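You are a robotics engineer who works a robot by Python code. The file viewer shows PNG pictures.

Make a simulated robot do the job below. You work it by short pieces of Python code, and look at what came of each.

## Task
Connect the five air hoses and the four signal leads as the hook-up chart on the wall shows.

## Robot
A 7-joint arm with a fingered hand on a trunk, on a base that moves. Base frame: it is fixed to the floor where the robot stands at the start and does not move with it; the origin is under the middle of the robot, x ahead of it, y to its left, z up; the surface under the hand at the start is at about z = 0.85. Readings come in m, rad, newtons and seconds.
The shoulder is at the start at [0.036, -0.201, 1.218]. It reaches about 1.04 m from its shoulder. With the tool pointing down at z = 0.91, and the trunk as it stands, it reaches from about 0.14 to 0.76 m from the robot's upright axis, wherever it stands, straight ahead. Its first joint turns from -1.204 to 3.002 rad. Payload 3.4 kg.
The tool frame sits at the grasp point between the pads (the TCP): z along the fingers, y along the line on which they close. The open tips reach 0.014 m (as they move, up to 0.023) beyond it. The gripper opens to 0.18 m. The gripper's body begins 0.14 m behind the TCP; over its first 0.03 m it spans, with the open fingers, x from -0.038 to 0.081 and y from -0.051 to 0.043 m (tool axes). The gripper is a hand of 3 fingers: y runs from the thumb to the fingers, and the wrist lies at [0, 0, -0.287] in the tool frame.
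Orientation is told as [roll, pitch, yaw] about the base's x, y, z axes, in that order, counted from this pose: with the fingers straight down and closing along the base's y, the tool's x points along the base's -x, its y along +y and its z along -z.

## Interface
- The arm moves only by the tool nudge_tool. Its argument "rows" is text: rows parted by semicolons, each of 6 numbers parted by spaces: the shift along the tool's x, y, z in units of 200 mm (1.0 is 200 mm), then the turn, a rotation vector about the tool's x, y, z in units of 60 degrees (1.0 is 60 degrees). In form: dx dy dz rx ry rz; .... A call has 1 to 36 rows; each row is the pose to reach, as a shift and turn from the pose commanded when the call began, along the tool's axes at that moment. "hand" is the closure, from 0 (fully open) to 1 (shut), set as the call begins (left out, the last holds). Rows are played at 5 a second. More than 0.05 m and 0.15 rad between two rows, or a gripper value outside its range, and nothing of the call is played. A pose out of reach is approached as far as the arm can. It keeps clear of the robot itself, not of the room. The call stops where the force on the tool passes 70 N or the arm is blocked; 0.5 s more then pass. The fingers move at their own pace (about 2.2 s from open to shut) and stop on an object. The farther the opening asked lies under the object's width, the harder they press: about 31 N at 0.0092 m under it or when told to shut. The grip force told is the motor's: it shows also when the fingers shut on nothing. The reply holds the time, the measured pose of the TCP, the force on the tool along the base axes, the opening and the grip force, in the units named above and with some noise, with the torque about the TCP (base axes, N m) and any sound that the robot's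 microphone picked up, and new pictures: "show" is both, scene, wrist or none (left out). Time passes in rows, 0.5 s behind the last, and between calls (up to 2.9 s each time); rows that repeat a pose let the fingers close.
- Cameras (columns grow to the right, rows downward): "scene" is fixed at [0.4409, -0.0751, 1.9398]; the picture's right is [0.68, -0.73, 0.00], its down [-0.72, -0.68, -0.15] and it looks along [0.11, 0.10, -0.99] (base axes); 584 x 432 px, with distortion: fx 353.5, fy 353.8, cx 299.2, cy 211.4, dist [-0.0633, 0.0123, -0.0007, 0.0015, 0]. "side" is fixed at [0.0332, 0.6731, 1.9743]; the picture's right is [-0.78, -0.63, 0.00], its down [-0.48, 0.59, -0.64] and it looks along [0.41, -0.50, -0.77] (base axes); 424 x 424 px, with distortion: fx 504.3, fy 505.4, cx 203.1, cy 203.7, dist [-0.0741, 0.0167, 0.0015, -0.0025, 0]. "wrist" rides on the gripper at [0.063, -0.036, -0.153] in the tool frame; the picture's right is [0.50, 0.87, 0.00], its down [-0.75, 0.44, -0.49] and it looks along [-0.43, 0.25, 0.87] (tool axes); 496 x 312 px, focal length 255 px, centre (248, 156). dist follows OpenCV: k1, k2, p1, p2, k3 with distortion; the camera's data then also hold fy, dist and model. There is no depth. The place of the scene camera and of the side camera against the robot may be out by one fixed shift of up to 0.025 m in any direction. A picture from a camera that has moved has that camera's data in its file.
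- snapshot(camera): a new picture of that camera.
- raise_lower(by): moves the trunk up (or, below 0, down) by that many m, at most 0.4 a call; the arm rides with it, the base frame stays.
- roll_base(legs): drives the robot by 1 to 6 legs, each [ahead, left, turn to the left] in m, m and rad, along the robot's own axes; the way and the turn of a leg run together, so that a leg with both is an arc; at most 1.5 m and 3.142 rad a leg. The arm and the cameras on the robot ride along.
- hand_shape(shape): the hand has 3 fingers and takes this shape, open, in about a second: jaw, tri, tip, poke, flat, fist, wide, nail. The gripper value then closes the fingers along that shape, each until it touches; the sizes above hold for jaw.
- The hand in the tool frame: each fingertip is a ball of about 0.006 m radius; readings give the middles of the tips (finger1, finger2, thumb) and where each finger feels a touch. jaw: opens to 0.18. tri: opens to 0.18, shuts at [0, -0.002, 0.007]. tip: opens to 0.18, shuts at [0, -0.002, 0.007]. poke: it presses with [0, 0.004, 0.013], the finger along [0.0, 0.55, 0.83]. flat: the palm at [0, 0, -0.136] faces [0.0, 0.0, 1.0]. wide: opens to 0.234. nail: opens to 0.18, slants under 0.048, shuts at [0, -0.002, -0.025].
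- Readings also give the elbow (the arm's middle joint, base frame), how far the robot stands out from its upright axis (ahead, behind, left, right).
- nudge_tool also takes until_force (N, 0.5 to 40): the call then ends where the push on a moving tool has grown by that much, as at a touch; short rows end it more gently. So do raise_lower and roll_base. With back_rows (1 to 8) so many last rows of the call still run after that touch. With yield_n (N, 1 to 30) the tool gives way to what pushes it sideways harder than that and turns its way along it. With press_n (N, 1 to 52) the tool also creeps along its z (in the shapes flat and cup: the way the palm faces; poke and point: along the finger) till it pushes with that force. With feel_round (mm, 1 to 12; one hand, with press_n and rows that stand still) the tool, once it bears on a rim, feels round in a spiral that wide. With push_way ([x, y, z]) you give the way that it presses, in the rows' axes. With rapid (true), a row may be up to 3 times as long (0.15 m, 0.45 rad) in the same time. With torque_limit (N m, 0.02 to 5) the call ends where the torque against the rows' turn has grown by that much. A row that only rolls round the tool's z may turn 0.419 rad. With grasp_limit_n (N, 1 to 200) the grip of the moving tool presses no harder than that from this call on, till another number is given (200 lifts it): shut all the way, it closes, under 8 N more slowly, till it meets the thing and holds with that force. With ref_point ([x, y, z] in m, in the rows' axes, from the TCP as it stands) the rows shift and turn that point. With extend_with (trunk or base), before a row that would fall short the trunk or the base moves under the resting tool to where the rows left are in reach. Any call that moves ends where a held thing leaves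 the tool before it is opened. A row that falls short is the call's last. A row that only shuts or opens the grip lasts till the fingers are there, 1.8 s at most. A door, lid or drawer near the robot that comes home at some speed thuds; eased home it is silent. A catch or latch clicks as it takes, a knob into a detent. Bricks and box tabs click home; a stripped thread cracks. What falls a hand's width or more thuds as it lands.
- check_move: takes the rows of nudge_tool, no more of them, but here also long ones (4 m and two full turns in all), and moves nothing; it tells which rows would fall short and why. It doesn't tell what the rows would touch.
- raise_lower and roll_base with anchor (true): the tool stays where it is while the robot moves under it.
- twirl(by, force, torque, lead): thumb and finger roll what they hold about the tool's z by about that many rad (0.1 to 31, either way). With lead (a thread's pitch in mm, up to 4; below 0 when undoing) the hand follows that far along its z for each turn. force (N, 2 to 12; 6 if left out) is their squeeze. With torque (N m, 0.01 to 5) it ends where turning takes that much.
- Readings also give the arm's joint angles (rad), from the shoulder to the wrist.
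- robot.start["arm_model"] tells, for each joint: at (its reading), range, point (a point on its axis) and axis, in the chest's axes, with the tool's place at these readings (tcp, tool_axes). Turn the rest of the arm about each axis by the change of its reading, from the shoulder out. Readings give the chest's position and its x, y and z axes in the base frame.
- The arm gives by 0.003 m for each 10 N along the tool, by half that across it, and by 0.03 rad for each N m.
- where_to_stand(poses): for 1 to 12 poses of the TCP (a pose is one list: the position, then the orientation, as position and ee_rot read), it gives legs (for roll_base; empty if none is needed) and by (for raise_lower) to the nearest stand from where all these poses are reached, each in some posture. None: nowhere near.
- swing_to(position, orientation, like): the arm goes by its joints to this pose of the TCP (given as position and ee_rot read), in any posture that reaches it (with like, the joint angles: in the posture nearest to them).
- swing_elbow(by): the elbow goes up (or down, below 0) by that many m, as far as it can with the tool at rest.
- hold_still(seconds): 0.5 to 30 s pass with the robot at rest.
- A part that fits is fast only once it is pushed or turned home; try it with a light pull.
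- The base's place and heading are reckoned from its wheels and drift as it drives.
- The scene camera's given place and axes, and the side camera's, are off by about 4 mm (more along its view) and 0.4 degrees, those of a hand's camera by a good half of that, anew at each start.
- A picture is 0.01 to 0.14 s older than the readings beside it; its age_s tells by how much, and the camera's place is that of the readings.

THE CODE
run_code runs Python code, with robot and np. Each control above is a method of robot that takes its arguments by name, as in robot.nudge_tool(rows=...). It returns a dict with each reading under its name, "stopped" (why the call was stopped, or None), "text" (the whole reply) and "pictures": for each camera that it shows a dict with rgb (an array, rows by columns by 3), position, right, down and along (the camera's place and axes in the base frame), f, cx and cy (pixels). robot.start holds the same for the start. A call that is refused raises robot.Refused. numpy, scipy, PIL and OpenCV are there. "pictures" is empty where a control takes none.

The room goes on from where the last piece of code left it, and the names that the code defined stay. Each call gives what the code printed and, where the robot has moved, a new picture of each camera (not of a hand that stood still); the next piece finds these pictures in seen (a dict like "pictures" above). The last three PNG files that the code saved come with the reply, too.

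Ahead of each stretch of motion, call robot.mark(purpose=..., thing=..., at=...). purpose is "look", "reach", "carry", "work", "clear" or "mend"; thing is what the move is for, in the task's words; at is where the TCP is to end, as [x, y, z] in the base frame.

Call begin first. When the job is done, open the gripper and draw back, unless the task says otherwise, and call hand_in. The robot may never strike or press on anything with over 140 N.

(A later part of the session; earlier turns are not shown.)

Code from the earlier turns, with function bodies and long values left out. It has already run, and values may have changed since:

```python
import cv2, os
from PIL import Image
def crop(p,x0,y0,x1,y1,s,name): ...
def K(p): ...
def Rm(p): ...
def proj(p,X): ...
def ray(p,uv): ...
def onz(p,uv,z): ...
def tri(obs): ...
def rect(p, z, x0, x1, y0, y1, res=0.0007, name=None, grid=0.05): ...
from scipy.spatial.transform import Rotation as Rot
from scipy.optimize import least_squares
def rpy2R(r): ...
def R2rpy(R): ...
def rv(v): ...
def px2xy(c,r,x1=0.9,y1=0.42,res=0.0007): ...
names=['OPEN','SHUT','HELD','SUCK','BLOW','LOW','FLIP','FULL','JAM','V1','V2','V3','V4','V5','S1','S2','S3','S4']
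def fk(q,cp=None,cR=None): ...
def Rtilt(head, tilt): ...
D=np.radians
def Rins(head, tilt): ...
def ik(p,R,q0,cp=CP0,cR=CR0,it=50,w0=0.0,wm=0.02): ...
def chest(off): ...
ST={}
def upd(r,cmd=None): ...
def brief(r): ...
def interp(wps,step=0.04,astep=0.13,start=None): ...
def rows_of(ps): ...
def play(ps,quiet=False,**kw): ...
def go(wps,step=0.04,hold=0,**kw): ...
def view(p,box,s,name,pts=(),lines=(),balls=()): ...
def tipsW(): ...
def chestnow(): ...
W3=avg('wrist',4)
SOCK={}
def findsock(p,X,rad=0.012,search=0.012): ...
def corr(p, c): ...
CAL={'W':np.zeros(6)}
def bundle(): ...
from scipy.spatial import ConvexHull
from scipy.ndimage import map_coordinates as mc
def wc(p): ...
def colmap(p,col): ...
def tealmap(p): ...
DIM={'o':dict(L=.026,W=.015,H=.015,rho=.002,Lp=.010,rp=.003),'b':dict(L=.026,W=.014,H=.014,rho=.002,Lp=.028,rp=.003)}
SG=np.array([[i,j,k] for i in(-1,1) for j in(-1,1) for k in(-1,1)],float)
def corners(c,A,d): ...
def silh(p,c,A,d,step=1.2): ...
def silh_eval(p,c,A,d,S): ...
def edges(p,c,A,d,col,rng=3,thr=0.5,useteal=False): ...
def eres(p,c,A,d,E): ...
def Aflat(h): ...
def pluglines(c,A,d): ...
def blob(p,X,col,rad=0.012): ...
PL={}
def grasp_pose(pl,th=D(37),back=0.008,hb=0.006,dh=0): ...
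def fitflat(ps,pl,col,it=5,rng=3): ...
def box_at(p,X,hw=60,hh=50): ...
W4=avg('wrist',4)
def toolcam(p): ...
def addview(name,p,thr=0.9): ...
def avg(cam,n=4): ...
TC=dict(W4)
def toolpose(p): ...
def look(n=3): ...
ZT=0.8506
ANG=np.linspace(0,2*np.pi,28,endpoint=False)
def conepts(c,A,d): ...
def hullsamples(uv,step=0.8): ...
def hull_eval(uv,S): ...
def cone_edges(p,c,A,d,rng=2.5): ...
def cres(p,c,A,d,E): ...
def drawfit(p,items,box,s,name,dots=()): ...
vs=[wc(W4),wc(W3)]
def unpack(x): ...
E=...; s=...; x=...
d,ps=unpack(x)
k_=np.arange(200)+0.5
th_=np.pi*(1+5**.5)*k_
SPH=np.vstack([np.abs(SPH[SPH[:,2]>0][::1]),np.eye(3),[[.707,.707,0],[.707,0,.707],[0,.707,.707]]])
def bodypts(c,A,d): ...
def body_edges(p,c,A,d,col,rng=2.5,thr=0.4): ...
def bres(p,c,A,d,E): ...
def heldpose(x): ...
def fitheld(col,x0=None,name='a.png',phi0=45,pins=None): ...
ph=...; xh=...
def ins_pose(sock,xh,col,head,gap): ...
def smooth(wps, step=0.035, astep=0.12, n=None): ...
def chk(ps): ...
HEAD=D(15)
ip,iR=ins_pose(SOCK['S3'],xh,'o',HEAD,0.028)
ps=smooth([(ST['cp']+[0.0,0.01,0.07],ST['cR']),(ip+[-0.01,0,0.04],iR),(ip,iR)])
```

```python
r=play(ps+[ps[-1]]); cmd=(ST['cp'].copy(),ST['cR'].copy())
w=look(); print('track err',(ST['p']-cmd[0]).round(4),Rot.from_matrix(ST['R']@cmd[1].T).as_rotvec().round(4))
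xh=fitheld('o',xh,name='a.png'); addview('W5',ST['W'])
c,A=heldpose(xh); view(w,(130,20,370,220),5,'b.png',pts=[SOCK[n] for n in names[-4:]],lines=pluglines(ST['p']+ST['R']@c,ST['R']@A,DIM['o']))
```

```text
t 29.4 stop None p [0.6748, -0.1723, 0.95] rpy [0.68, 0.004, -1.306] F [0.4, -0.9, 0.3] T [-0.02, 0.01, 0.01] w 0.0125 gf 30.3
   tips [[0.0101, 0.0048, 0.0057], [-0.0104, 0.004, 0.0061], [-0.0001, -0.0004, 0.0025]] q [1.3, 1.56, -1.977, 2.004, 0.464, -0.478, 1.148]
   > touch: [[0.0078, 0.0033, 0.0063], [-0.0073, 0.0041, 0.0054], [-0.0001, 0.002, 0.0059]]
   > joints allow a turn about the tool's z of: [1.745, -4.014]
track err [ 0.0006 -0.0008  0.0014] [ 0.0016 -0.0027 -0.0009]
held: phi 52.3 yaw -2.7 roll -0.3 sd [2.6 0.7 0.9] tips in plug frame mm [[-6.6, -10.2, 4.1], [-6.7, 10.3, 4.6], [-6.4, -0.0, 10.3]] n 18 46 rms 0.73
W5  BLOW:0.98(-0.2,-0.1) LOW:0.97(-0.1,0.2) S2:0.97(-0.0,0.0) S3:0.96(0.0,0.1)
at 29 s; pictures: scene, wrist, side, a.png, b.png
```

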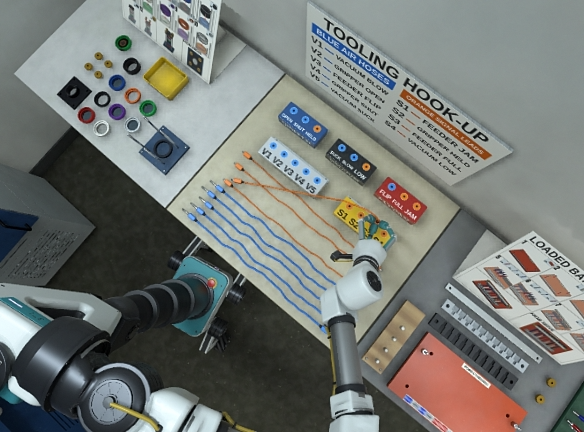

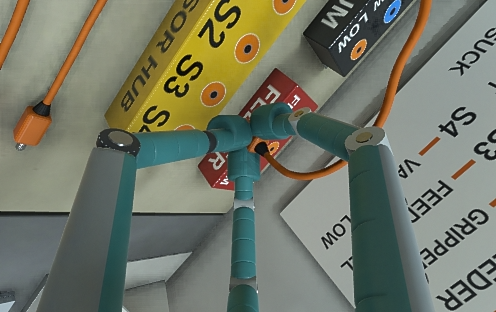

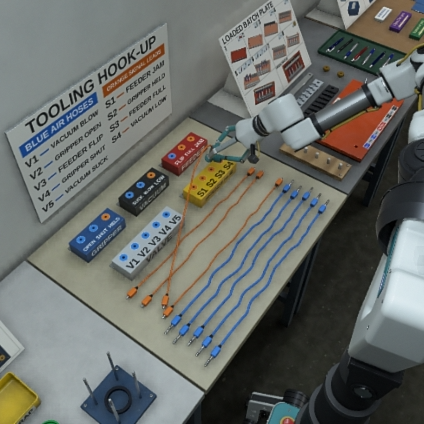

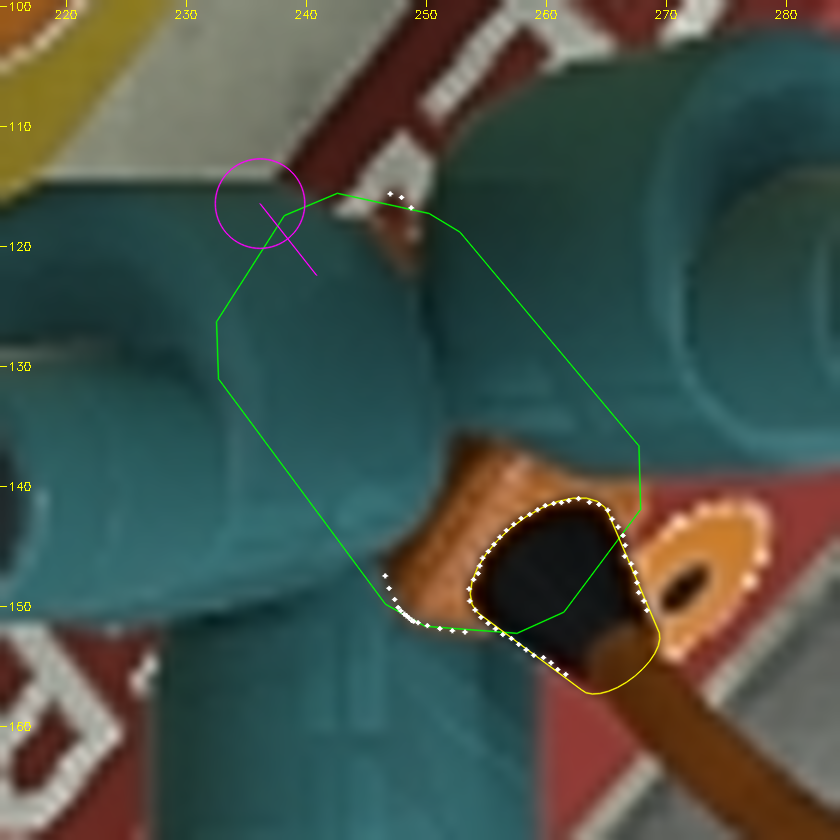

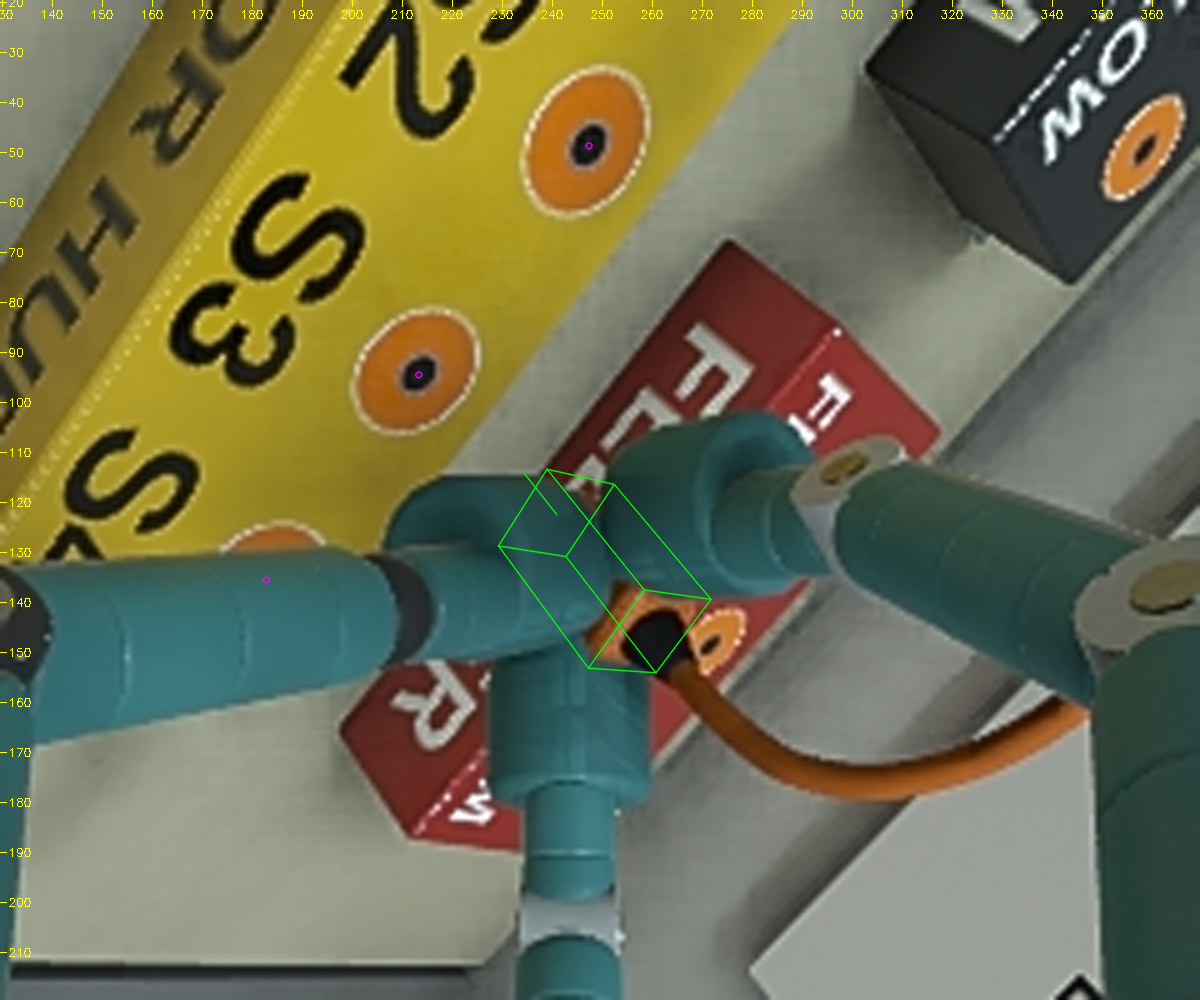

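```python
def refit_pos(col,x,phi,yaw=0,roll=0):
    p=corr(dict(TC,rgb=ST['W']['rgb']),CAL['W']); d=DIM[col]; T=np.array(ST['r']['fingertips']); M=(T[0]+T[1])/2
    x=np.r_[x[:3],phi,yaw,roll]
    for it in range(3):
        c,A=heldpose(x); E=cone_edges(p,c,A,d)
        def f(y):
            c,A=heldpose(np.r_[y,x[3:]]); return np.r_[cres(p,c,A,d,E)/0.5,np.dot(M-c,A[:,1])/0.0001]
        x[:3]=least_squares(f,x[:3],x_scale=0.001,loss='soft_l1').x
    c,A=heldpose(x); print('tips in plug frame',((T-c)@A*1e3).round(1).tolist()); return x
xh=refit_pos('o',xh,D(51.5))
def tipW(xh,col,p=None,R=None):
    c,A=heldpose(xh); d=DIM[col]; p=ST['p'] if p is None else p; R=ST['R'] if R is None else R
    return p+R@(c+A[:,0]*(d['L']/2+d['Lp']))
print(tipW(xh,'o')-SOCK['S3'])
robot.mark(purpose='work',thing='orange signal lead 3: push plug into S3',at=ins_pose(SOCK['S3'],xh,'o',HEAD,-0.01)[0].tolist())
r=go([ins_pose(SOCK['S3'],xh,'o',HEAD,0.008)+(0.012,),ins_pose(SOCK['S3'],xh,'o',HEAD,-0.012)+(0.0025,)],until_force=6)
w=look(); print('tip-sock',(tipW(xh,'o')-SOCK['S3']).round(4))
c,A=heldpose(xh); view(w,(180,70,320,190),8,'b.png',pts=[SOCK[n] for n in names[-4:]],lines=pluglines(ST['p']+ST['R']@c,ST['R']@A,DIM['o']))
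sd=corr(avg('side',6),CAL['SD']); view(sd,box_at(sd,ST['p'],30,25),16,'c.png',pts=[SOCK[n] for n in names[-4:]])
```

```text
tips in plug frame [[-6.4, -10.3, 3.3], [-5.6, 10.2, 3.7], [-5.7, -0.1, 9.4]]
[ 0.00156214 -0.00037734  0.0289678 ]
t 32.2 stop stopped in row 10: the force on the tool changed by as much as was asked; the commanded pose now lies on the row's line, as far along as the tool got p [0.6733, -0.1718, 0.9185] rpy [0.672, 0.003, -1.305] F [0.7, 0.7, 1.3] T [0.01, -0.01, 0.04] w 0.0122 gf 29.6
   tips [[0.0102, 0.0044, 0.006], [-0.0103, 0.0052, 0.0066], [-0.0001, -0.0004, 0.0025]] q [1.232, 1.513, -1.99, 1.936, 0.335, -0.429, 1.278]
   > touch: [[0.0067, 0.0047, 0.0056], [-0.0072, 0.0052, 0.0059], [0.0, 0.0023, 0.0044]]
   > joints allow a turn about the tool's z of: [1.745, -4.363]
   > stopped in row 10: the force on the tool changed by as much as was asked; the commanded pose now lies on the row's line, as far along as the tool got
tip-sock [ 0.0012  0.0007 -0.002 ]
at 32 s; pictures: scene, wrist, side, b.png, c.png
```

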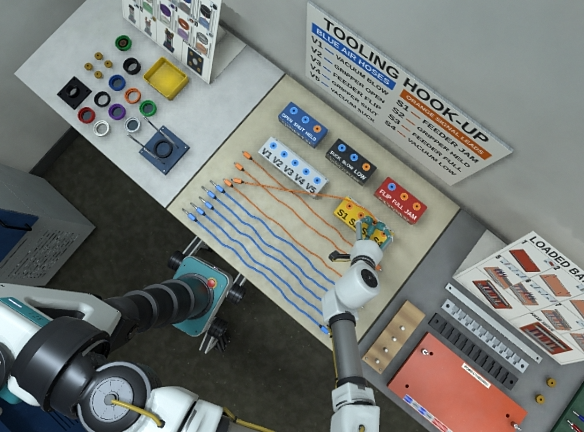

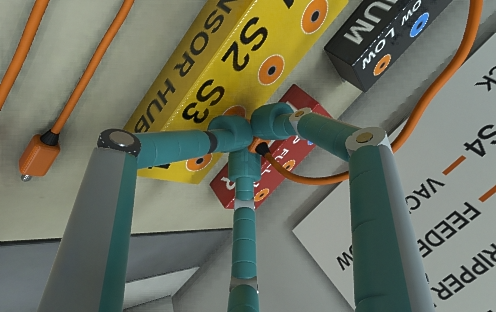

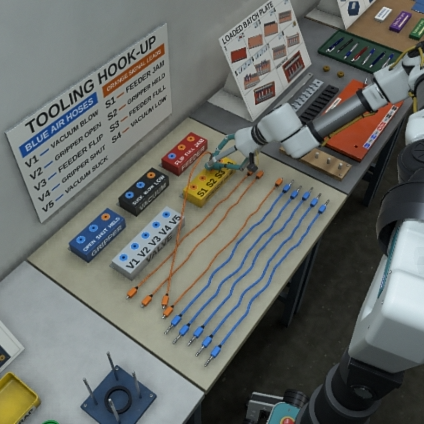

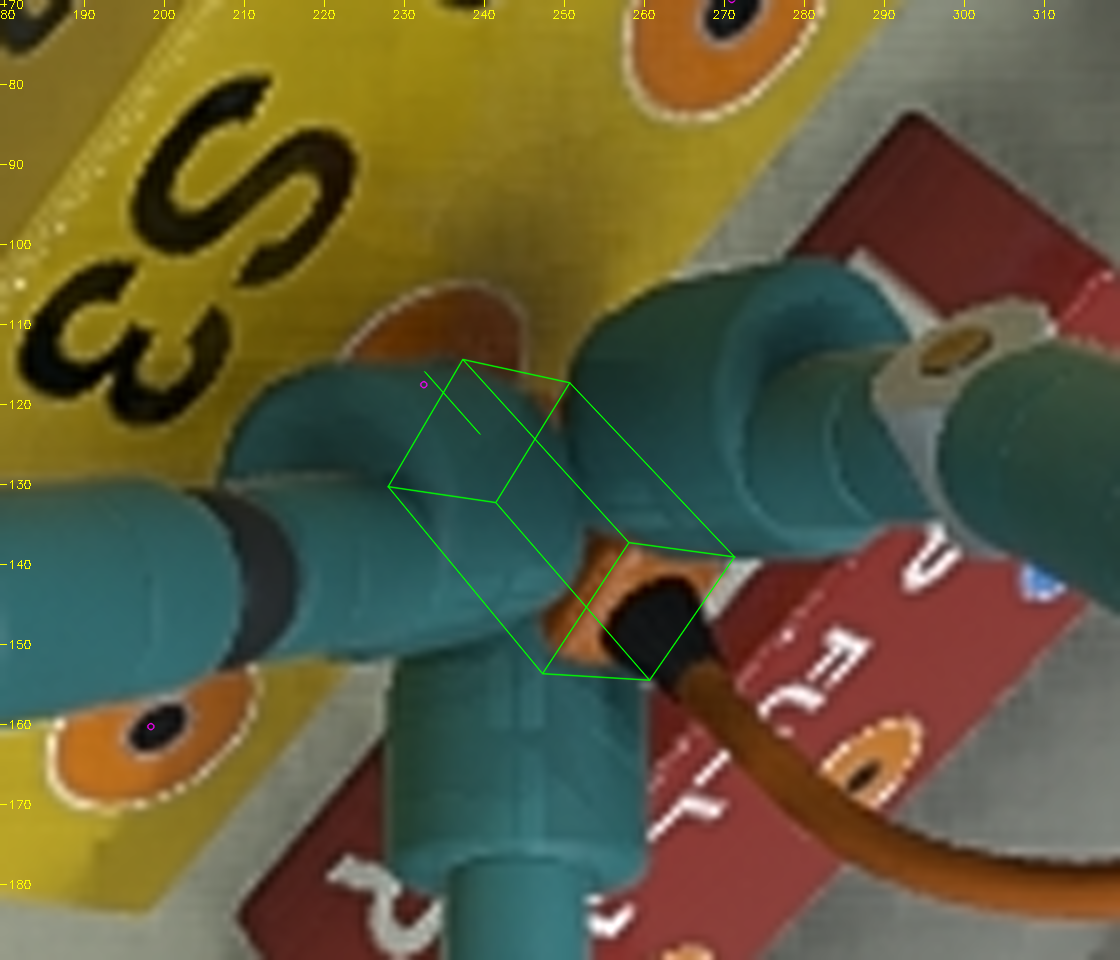

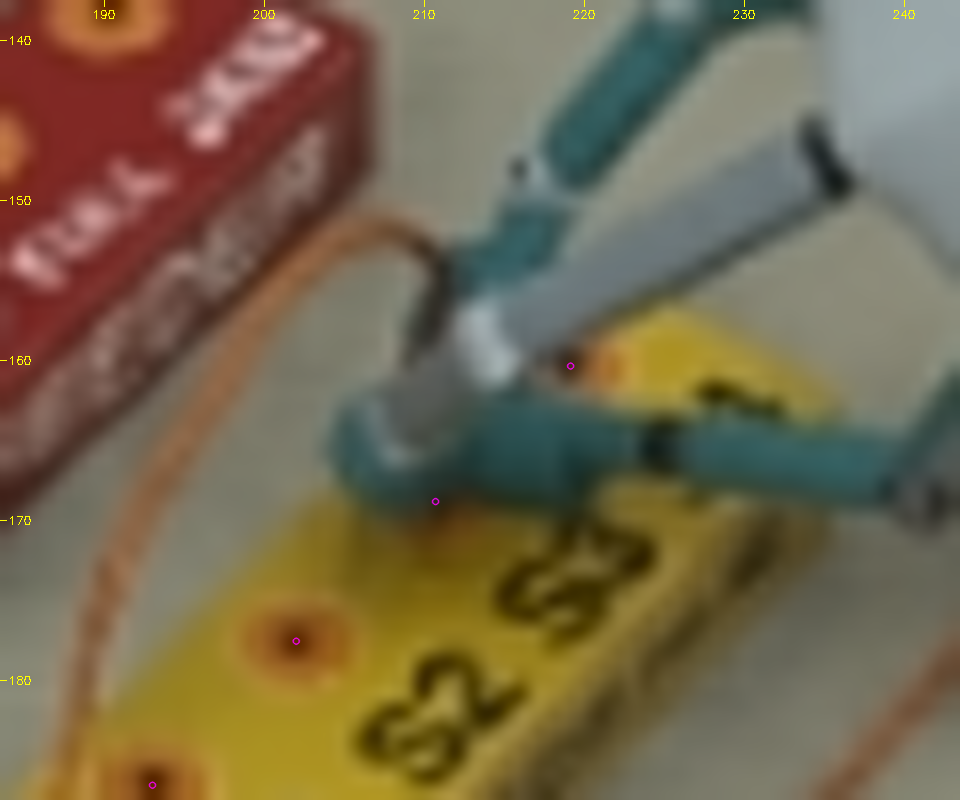

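```python
w=look(); 
for n in ('S2','S4'):
    f=findsock(w,SOCK[n],search=0.004); print(n,f and ((f[2]-SOCK[n])*1e3).round(1),f and f[1])
xh=refit_pos('o',xh,D(51.5)); e=tipW(xh,'o')-SOCK['S3']; print(e)
p0,Rr=ST['cp'].copy(),ST['cR'].copy(); d_=np.array([-e[0],-e[1],0])
r=go([(p0+d_+[0,0,0.0005],Rr),(p0+d_+[0,0,-0.011],Rr,0.001)],until_force=8)
w=look(); print('tip-sock',(tipW(xh,'o')-SOCK['S3']).round(4))
c,A=heldpose(xh); view(w,(180,70,320,190),8,'b.png',pts=[SOCK[n] for n in names[-4:]],lines=pluglines(ST['p']+ST['R']@c,ST['R']@A,DIM['o']))
```

```text
S2 [ 0.8 -0.2  0. ] 0.96757257
S4 [1.2 0.1 0. ] 0.764222
tips in plug frame [[-5.5, -10.3, 3.9], [-5.5, 10.2, 2.9], [-5.3, 0.0, 9.8]]
[ 0.0016386   0.00087787 -0.00160297]
t 35.1 stop stopped in row 12: the force on the tool changed by as much as was asked; the commanded pose now lies on the row's line, as far along as the tool got p [0.6718, -0.1724, 0.9144] rpy [0.672, 0.002, -1.305] F [-2.4, 0.3, 2.4] T [-0.02, 0.01, 0.01] w 0.0122 gf 30.0
   tips [[0.0102, 0.0044, 0.006], [-0.0103, 0.0052, 0.0066], [-0.0001, -0.0004, 0.0025]] q [1.216, 1.513, -1.988, 1.927, 0.309, -0.421, 1.3]
   > touch: [[0.007, 0.0049, 0.0065], [-0.0062, 0.0057, 0.0067], [0.0003, 0.0014, 0.0066]]
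   > joints allow a turn about the tool's z of: [1.745, -4.363]
   > stopped in row 12: the force on the tool changed by as much as was asked; the commanded pose now lies on the row's line, as far along as the tool got
tip-sock [-0.0009 -0.0005 -0.0053]
at 35 s; pictures: scene, wrist, side, b.png
```

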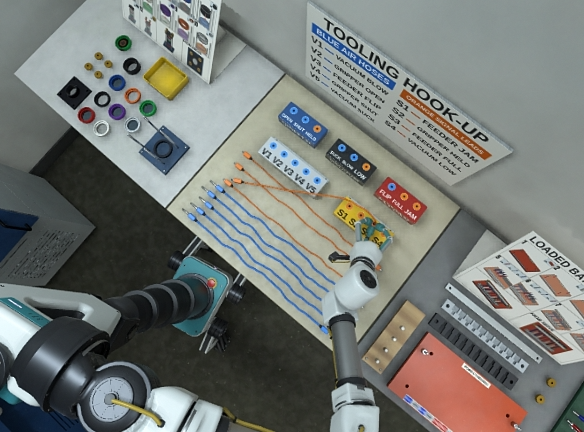

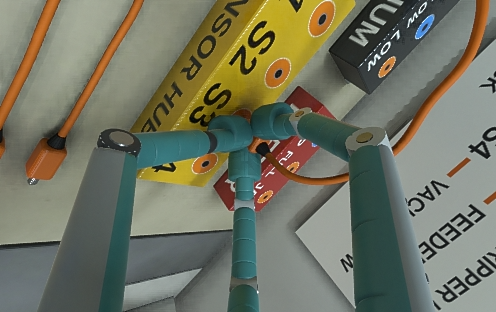

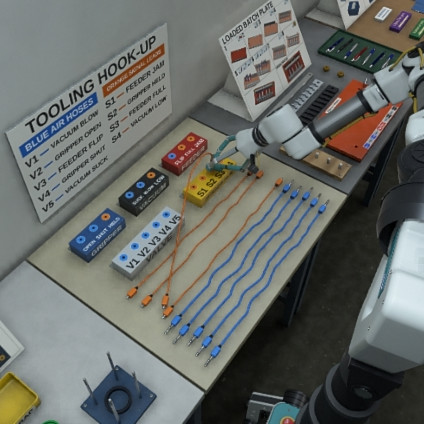

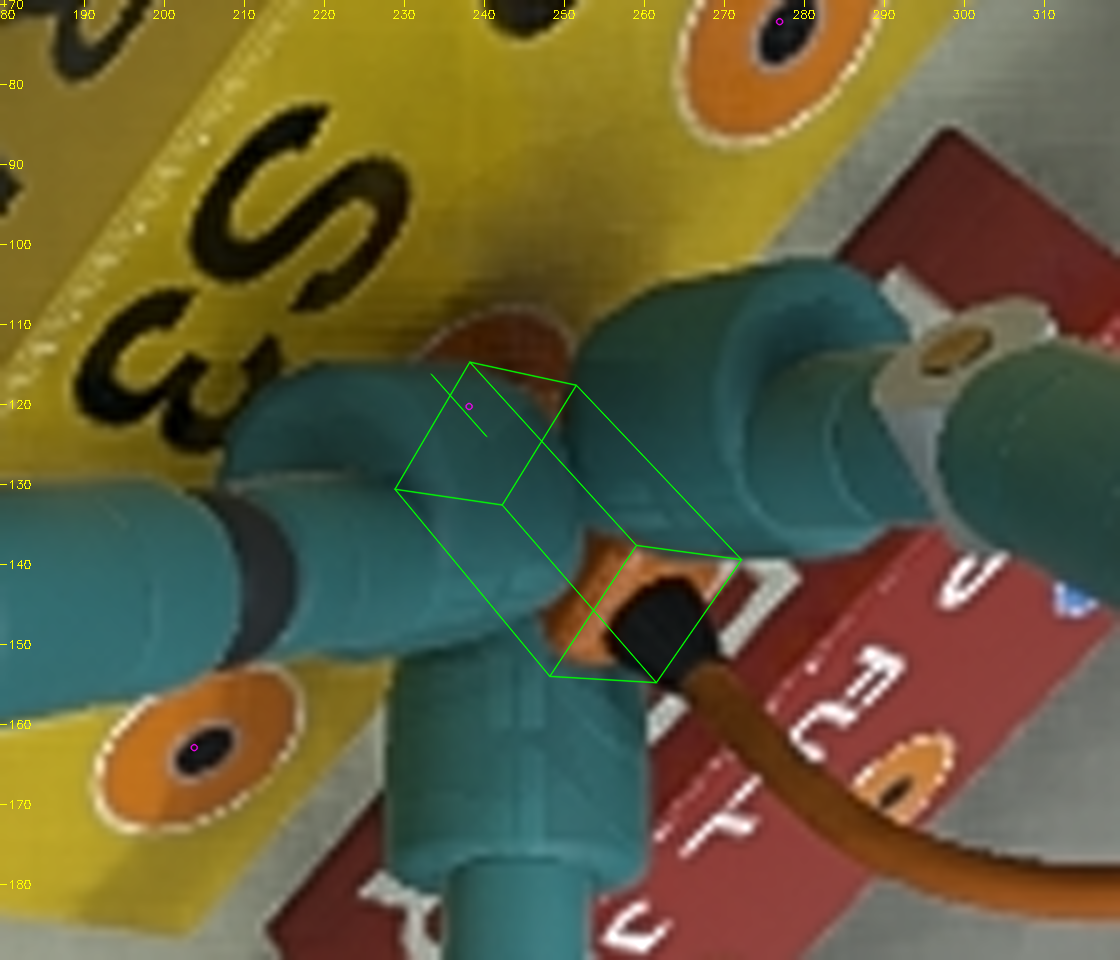

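```python
p0,Rr=ST['cp'].copy(),ST['cR'].copy(); d_=np.array([-0.0008,0,0])
r=go([(p0+d_+[0,0,-0.001],Rr),(p0+d_+[0,0,-0.012],Rr,0.001)],until_force=16)
w=look(); print('tip-sock',(tipW(xh,'o')-SOCK['S3']).round(4))
for n in ('S2','S4'):
    f=findsock(w,SOCK[n],search=0.004); print(n,f and ((f[2]-SOCK[n])*1e3).round(1),f and f[1])
xh2=refit_pos('o',xh,D(51.5)); print((tipW(xh2,'o')-SOCK['S3']).round(4))
c,A=heldpose(xh); view(w,(180,70,320,190),8,'b.png',pts=[SOCK[n] for n in names[-4:]],lines=pluglines(ST['p']+ST['R']@c,ST['R']@A,DIM['o']))
```

```text
t 37.9 stop None p [0.6708, -0.1723, 0.908] rpy [0.679, -0.006, -1.306] F [-3.2, -1.4, 12.9] T [0.01, -0.08, 0.02] w 0.0127 gf 30.3
   tips [[0.0102, 0.0044, 0.006], [-0.01, 0.0061, 0.0065], [0.0001, -0.0003, 0.0022]] q [1.194, 1.499, -1.984, 1.906, 0.255, -0.41, 1.351]
   > touch: [[0.0069, 0.006, 0.0062], [-0.0066, 0.0061, 0.0059], [0.0013, 0.0016, 0.006]]
   > joints allow a turn about the tool's z of: [1.745, -4.538]
   > heard: snap
tip-sock [-0.0003 -0.0005 -0.0123]
S2 [ 0.6 -0.2  0. ] 0.958346
S4 [1.1 0.6 0. ] 0.86111563
tips in plug frame [[-4.1, -10.1, 4.5], [-4.7, 10.1, 2.9], [-4.1, -0.0, 10.6]]
[ 0.0003 -0.0001 -0.0108]
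at 38 s; pictures: scene, wrist, side, b.png
```

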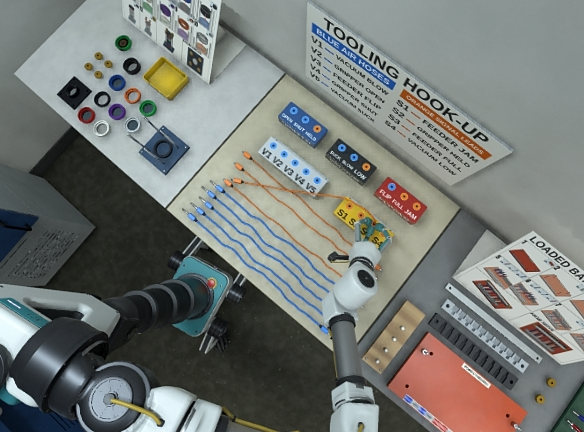

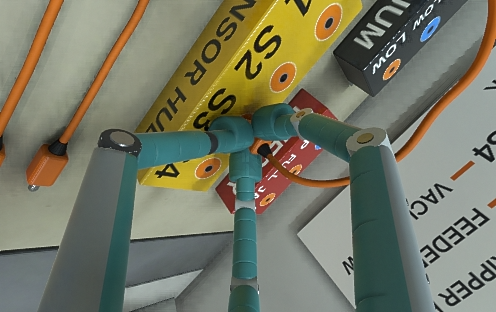

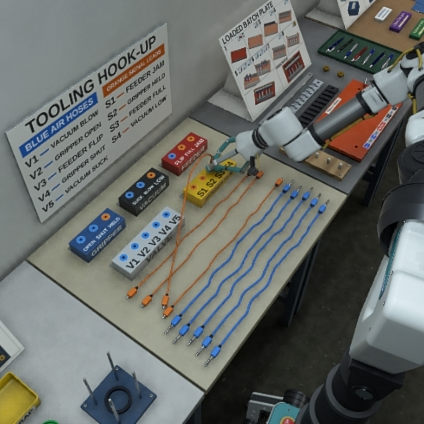

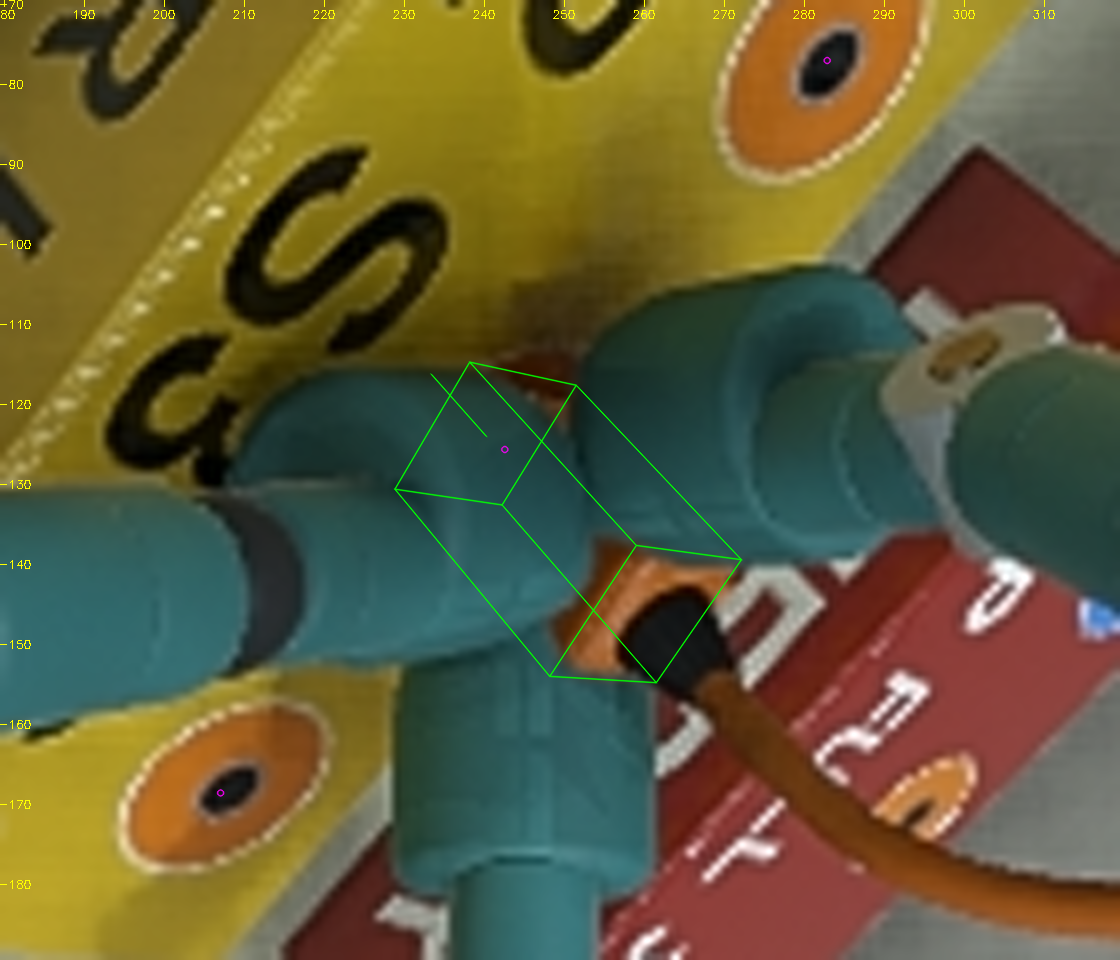

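```python
p0,Rr=ST['cp'].copy(),ST['cR'].copy()
r=go([(p0+[0,0,0.0065],Rr,0.002)],hold=2)
w=look(); xh2=refit_pos('o',xh,D(51.5)); print((tipW(xh2,'o')-SOCK['S3']).round(4))
```

```text
t 39.2 stop None p [0.6714, -0.1734, 0.9092] rpy [0.669, -0.003, -1.308] F [-2.3, -0.3, 3.4] T [0.03, 0.03, -0.01] w 0.0122 gf 29.5
   tips [[0.0102, 0.0044, 0.006], [-0.0101, 0.0052, 0.006], [0.0006, -0.0016, 0.0029]] q [1.201, 1.503, -1.983, 1.918, 0.29, -0.422, 1.319]
   > mean force: [-2.14, -1.08, 3.54]
   > touch: [[0.0065, 0.0049, 0.006], [-0.0071, 0.0051, 0.0063], [0.0, 0.0015, 0.0074]]
   > joints allow a turn about the tool's z of: [1.745, -4.363]
tips in plug frame [[-4.9, -10.2, 4.3], [-5.4, 10.1, 3.7], [-3.6, -0.6, 10.9]]
[-0.0008  0.0011 -0.0101]
at 39 s; pictures: scene, wrist, side
```

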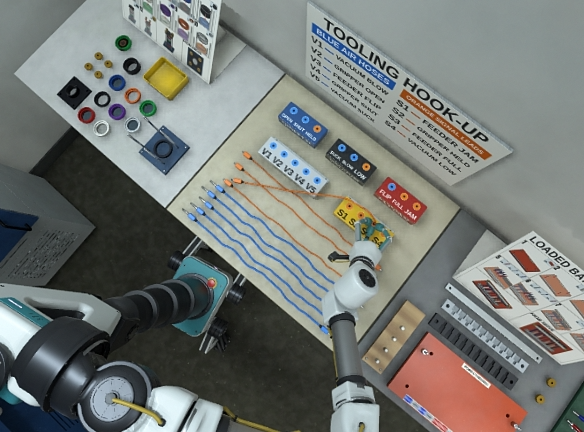

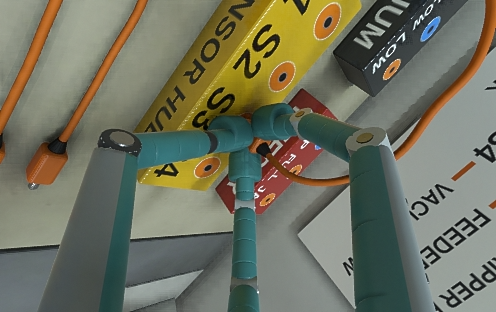

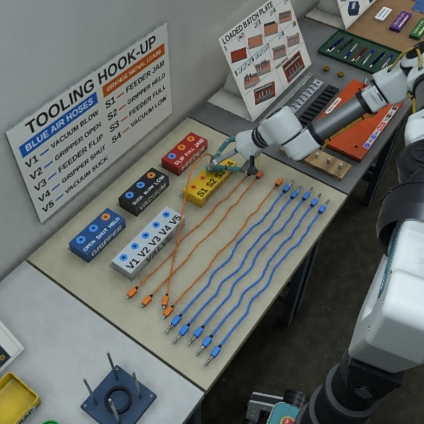

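```python
p0,Rr=ST['cp'].copy(),ST['cR'].copy()
r=go([(p0+[-0.0005,0,0.0045],Rr,0.002)],hold=2)
w=look(); xh2=refit_pos('o',xh,D(51.5)); print((tipW(xh2,'o')-SOCK['S3']).round(4))
```

```text
t 40.3 stop None p [0.6718, -0.1718, 0.9113] rpy [0.668, -0.002, -1.308] F [0.3, 0.1, -3.9] T [-0.03, 0.05, 0.0] w 0.0115 gf 29.9
   tips [[0.0102, 0.0044, 0.006], [-0.0101, 0.0052, 0.006], [0.0006, -0.0016, 0.0029]] q [1.206, 1.506, -1.981, 1.929, 0.304, -0.431, 1.304]
   > mean force: [0.1, -0.69, -3.47]
   > touch: [[0.006, 0.0046, 0.0058], [-0.0064, 0.005, 0.0058], [0.0004, 0.0008, 0.0059]]
   > joints allow a turn about the tool's z of: [1.745, -4.363]
tips in plug frame [[-5.7, -10.2, 4.1], [-6.2, 10.1, 3.4], [-4.4, -0.6, 10.7]]
[-0.0005  0.0007 -0.011 ]
at 40 s; pictures: scene, wrist, side
```

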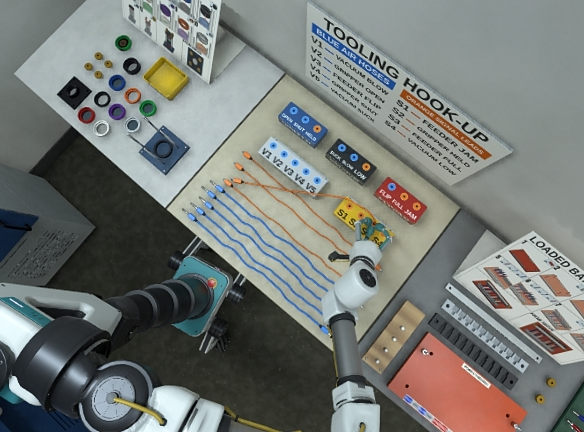

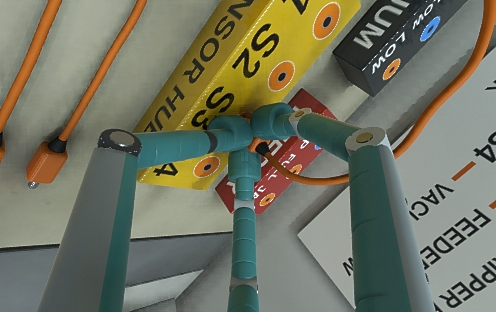

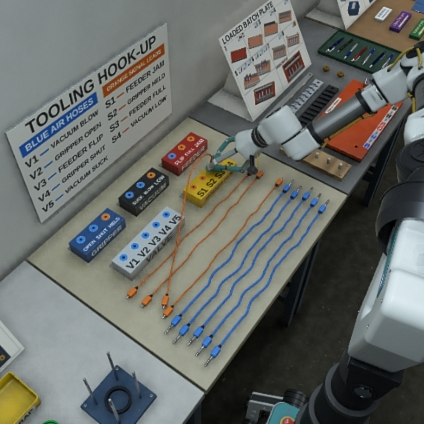

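```python
def top(z=0.857,box=(0.28,0.92,-0.36,0.40),res=0.0007,cams=('scene','side')):
    for cam,nm in zip(cams,('t1.png','t2.png')):
        p=corr(avg(cam,6),CAL['SC' if cam=='scene' else 'SD']); ST[cam]=p; rect(p,z,*box,res=res,name=nm)
top()
```

```text
at 40 s; pictures: t1.png, t2.png
```

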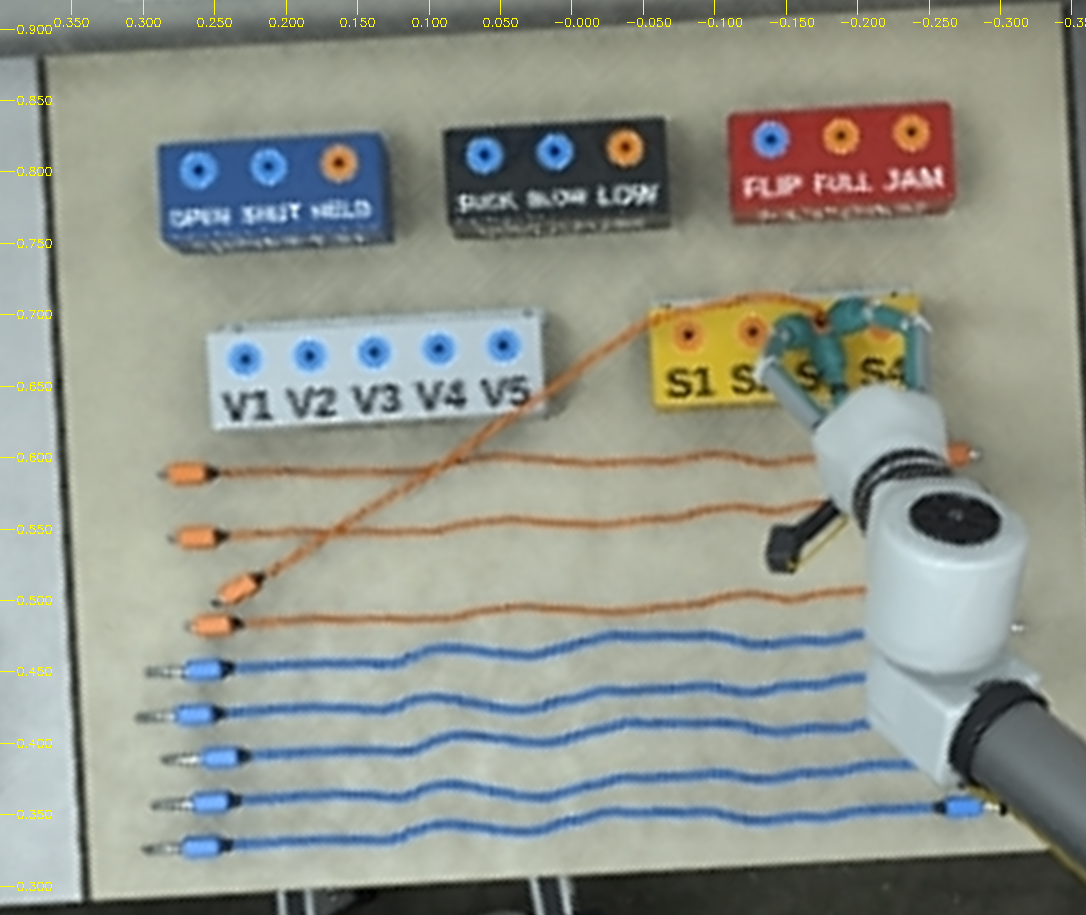

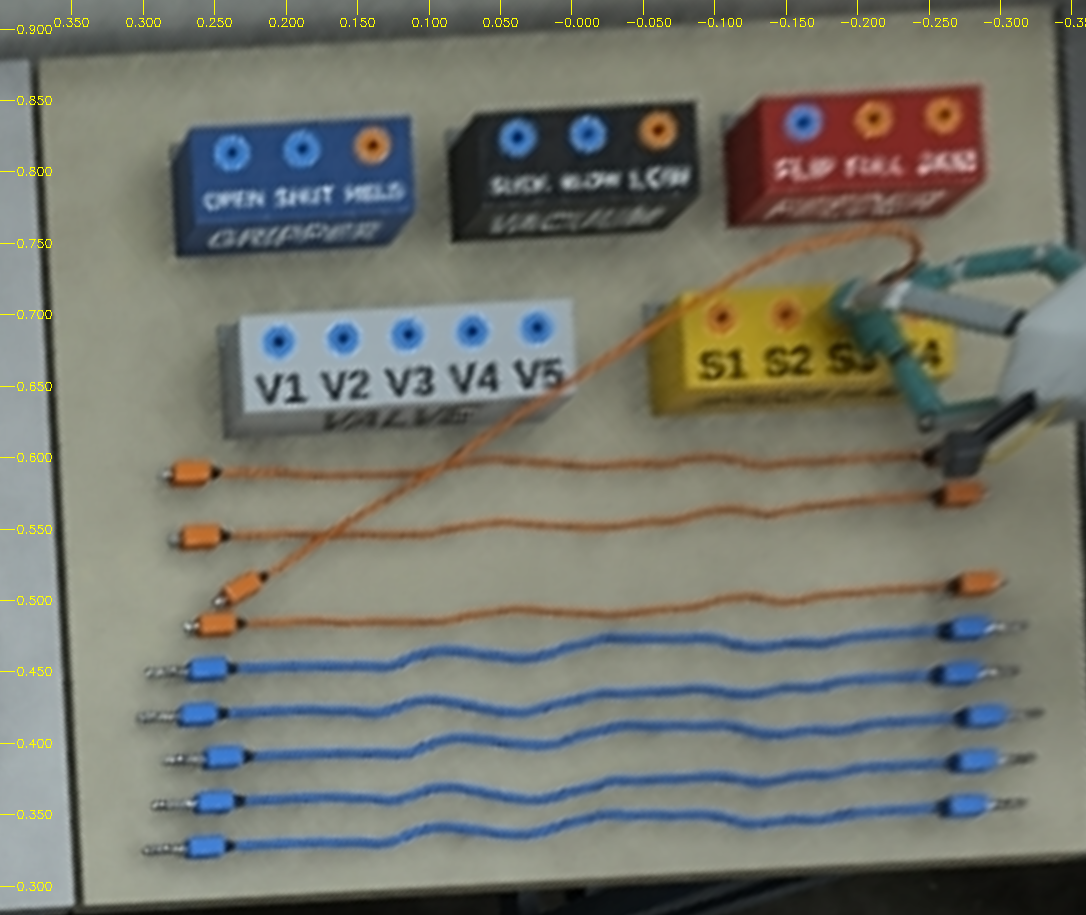

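```python
def grasp_pose(pl,th=D(38),back=0.0075,dh=0,rr=0.0185,hb=0.0085):
    h=pl[2]; a=np.array([np.cos(h),np.sin(h),0]); R=Rtilt(h+dh,th)
    M=np.array([pl[0],pl[1],ZT+hb])-a*back-np.array([np.cos(h+dh),np.sin(h+dh),0])*0.0025
    return M-R@np.array([0.0002,rr/2,0.007]),R
PL['o3L']=np.array([0.508,0.234,D(120)])
def qpath(ps,q=None):
    q=np.array(ST['r']['joint angles']) if q is None else q; cp,cR=chestnow(); out=[]
    for p,R in ps:
        q,e,m,el=ik(p,R,q,cp,cR,it=12); out.append((q,e,m,el))
    return out
gp,gR=grasp_pose(PL['o3L'])
for k in (0,-1,1):
    R_=gR@rv([0,0,k*D(120)])
    for s in ([1.2,0.6,-1.6,1.9,0.9,-1.5,2.6],[1.2,0.6,-1.6,1.9,0.9,-1.5,0],[1.2,0.6,-1.6,1.9,-1.5,1.0,0]):
        q,e,m,el=ik(gp,R_,s,*chestnow()); print(k,q.round(2),round(e,4),round(m,2),el.round(2))
ps=smooth([(ST['cp']-ST['cR'][:,2]*0.12+[0,0,0.04],ST['cR']),(gp-gR[:,2]*0.12+[0,0,0.05],gR),(gp-gR[:,2]*0.035,gR)]); print(len(ps)); chk(ps)
for o in qpath(ps)[::3]: print(o[0].round(2),round(o[1],4),o[3].round(2))
```

```text
0 [ 0.92  0.81 -1.32  1.75  1.68 -1.06  2.03] 0.0 0.76 [ 0.39 -0.21  1.2 ]
0 [ 0.76  0.77 -1.1   1.76  1.58 -1.19  2.04] 0.0 0.76 [ 0.37 -0.21  1.16]
0 [ 0.95  0.78 -1.44  1.36 -1.22  1.05 -1.55] 0.0 0.96 [ 0.4 -0.2  1.2]
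-1 [ 1.11  0.82 -1.58  1.75  1.81 -0.92 -0.1 ] 0.0 0.76 [ 0.41 -0.21  1.24]
-1 [ 0.86  0.8  -1.25  1.76  1.65 -1.1  -0.06] 0.0 0.76 [ 0.39 -0.21  1.19]
-1 [ 1.31  1.   -1.87  1.63 -1.49  0.79 -3.  ] 0.1828 0.0 [ 0.38 -0.27  1.25]
1 [ 0.77 -0.4   0.84  1.11 -0.26 -2.01  3.  ] 0.0674 0.0 [0.33 0.17 1.13]
1 [ 1.03  0.82 -1.48  1.75  1.76 -0.98 -2.18] 0.0 0.76 [ 0.41 -0.21  1.23]
1 [ 0.99  0.79 -1.51  1.37 -1.18  1.02  0.54] 0.0 0.99 [ 0.4  -0.2   1.21]
18
every row is in reach
fingertips at the last pose, as now bent (base frame): [[0.531, 0.214, 0.893], [0.514, 0.204, 0.893], [0.521, 0.212, 0.899]]
[ 1.1   1.54 -1.85  1.97  0.37 -0.45  1.24] 0.0 [ 0.23 -0.38  1.34]
[ 1.13  1.56 -1.6   2.22  0.88 -0.85  1.15] 0.0 [ 0.23 -0.39  1.35]
[ 1.19  1.41 -1.48  2.23  1.21 -1.13  1.35] 0.0 [ 0.28 -0.36  1.34]
[ 1.23  1.25 -1.43  2.13  1.46 -1.24  1.6 ] 0.0 [ 0.33 -0.33  1.32]
[ 1.21  1.09 -1.42  1.99  1.67 -1.22  1.81] 0.0 [ 0.37 -0.29  1.3 ]
[ 1.11  0.94 -1.41  1.84  1.8  -1.11  1.98] 0.0 [ 0.4  -0.25  1.26]
at 40 s; pictures: scene, wrist, side
```

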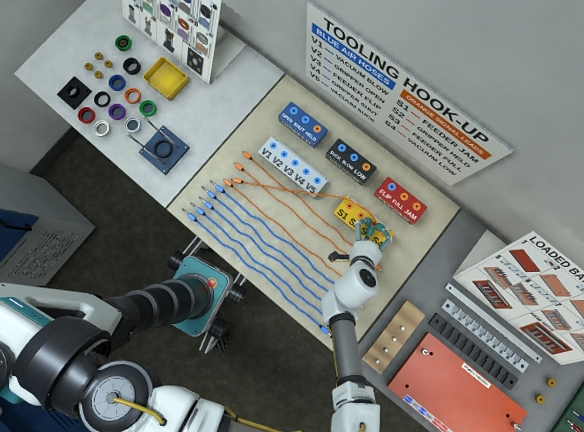

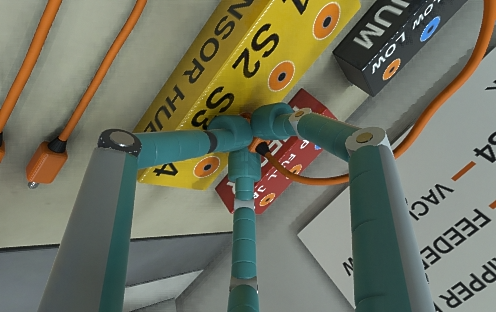

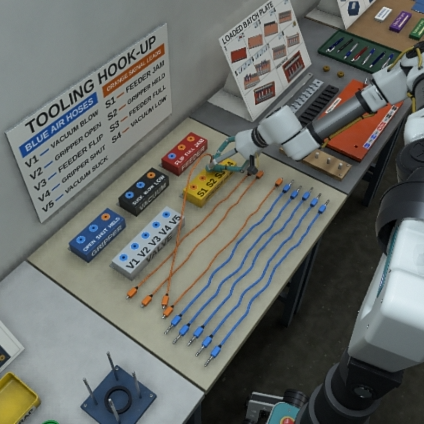

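```python
def release(hand=0.865,dist=0.04):
    p0,Rr=ST['cp'].copy(),ST['cR'].copy(); b=-Rr[:,2]*0.8+np.array([0,0,0.3]); b/=np.linalg.norm(b)
    return [(p0+b*s,Rr) for s in (0,0.002,0.007,0.018,dist)]
def withstart(st,fn):
    sv=ST['cp'],ST['cR']; ST['cp'],ST['cR']=st; out=fn(); ST['cp'],ST['cR']=sv; return out
robot.mark(purpose='clear',thing='orange signal lead 3 in S3',at=(ST['cp']-ST['cR'][:,2]*0.04).tolist())
r=play(release(),hand=0.865)
w=look(); view(w,(150,40,350,200),6,'a.png')
robot.mark(purpose='reach',thing='orange signal lead 3, left plug',at=gp.tolist())
ps=smooth([(ST['cp']-ST['cR'][:,2]*0.07+[0,0,0.04],ST['cR']),(gp-gR[:,2]*0.10+[0,0,0.05],gR),(gp-gR[:,2]*0.035,gR)])
r=play(ps+[ps[-1]]); w=look()
def findplug(w,pl,col,name='b.png'):
    X=blob(w,np.r_[pl[:2],ZT+0.007],col); pl=np.array(pl,float)
    if X is not None and np.linalg.norm(X[:2]-pl[:2])>0.003: print('blob',X.round(4))
    d=DIM[col]; x=pl.copy(); c=lambda x:np.r_[x[:2],ZT+d['H']/2]
    for k in range(6):
        rg=5 if k<2 else 2; E=(body_edges(w,c(x),Aflat(x[2]),d,col,rng=rg),cone_edges(w,c(x),Aflat(x[2]),d,rng=rg))
        s=least_squares(lambda y:np.r_[bres(w,c(y),Aflat(y[2]),d,E[0]),0.7*cres(w,c(y),Aflat(y[2]),d,E[1]),(y-x)*[10,10,.1]],x,x_scale=[.001,.001,.05],loss='soft_l1',f_scale=0.4); x=s.x
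    print('plug',x.round(4),'deg',np.degrees(x[2]).round(1),'n',len(s.fun),'rms',np.std(s.fun).round(2))
    if name: drawfit(w,[(c(x),Aflat(x[2]),d)],box_at(w,c(x),70,55),7,name)
    return x
PL['o3L']=findplug(w,PL['o3L'],'o')
```

```text
t 43.4 stop None p [0.6525, -0.1762, 0.9462] rpy [0.671, -0.004, -1.308] F [0.6, 0.6, -0.2] T [0.01, 0.02, 0.01] w 0.0242 gf 0.1
   tips [[0.0161, 0.0094, 0.0067], [-0.0181, 0.0106, 0.0069], [0.0005, -0.0196, 0.0087]] q [1.232, 1.6, -1.939, 2.047, 0.417, -0.487, 1.173]
   > joints allow a turn about the tool's z of: [1.745, -4.189]
t 47.7 stop None p [0.5221, 0.211, 0.8989] rpy [-0.664, -0.001, -2.618] F [-0.8, 0.6, 0.3] T [0.03, 0.01, 0.01] w 0.0242 gf 0.1
   tips [[0.0161, 0.0094, 0.0067], [-0.0158, 0.0099, 0.007], [0.0005, -0.0196, 0.0087]] q [1.215, 0.864, -1.642, 1.782, 1.885, -0.929, 1.981]
   > joints allow a turn about the tool's z of: [1.047, -4.887]
blob [0.505  0.2366 0.8576]
plug [0.5071 0.2347 2.1291] deg 122.0 n 100 rms 0.39
at 48 s; pictures: scene, wrist, side, a.png, b.png
```

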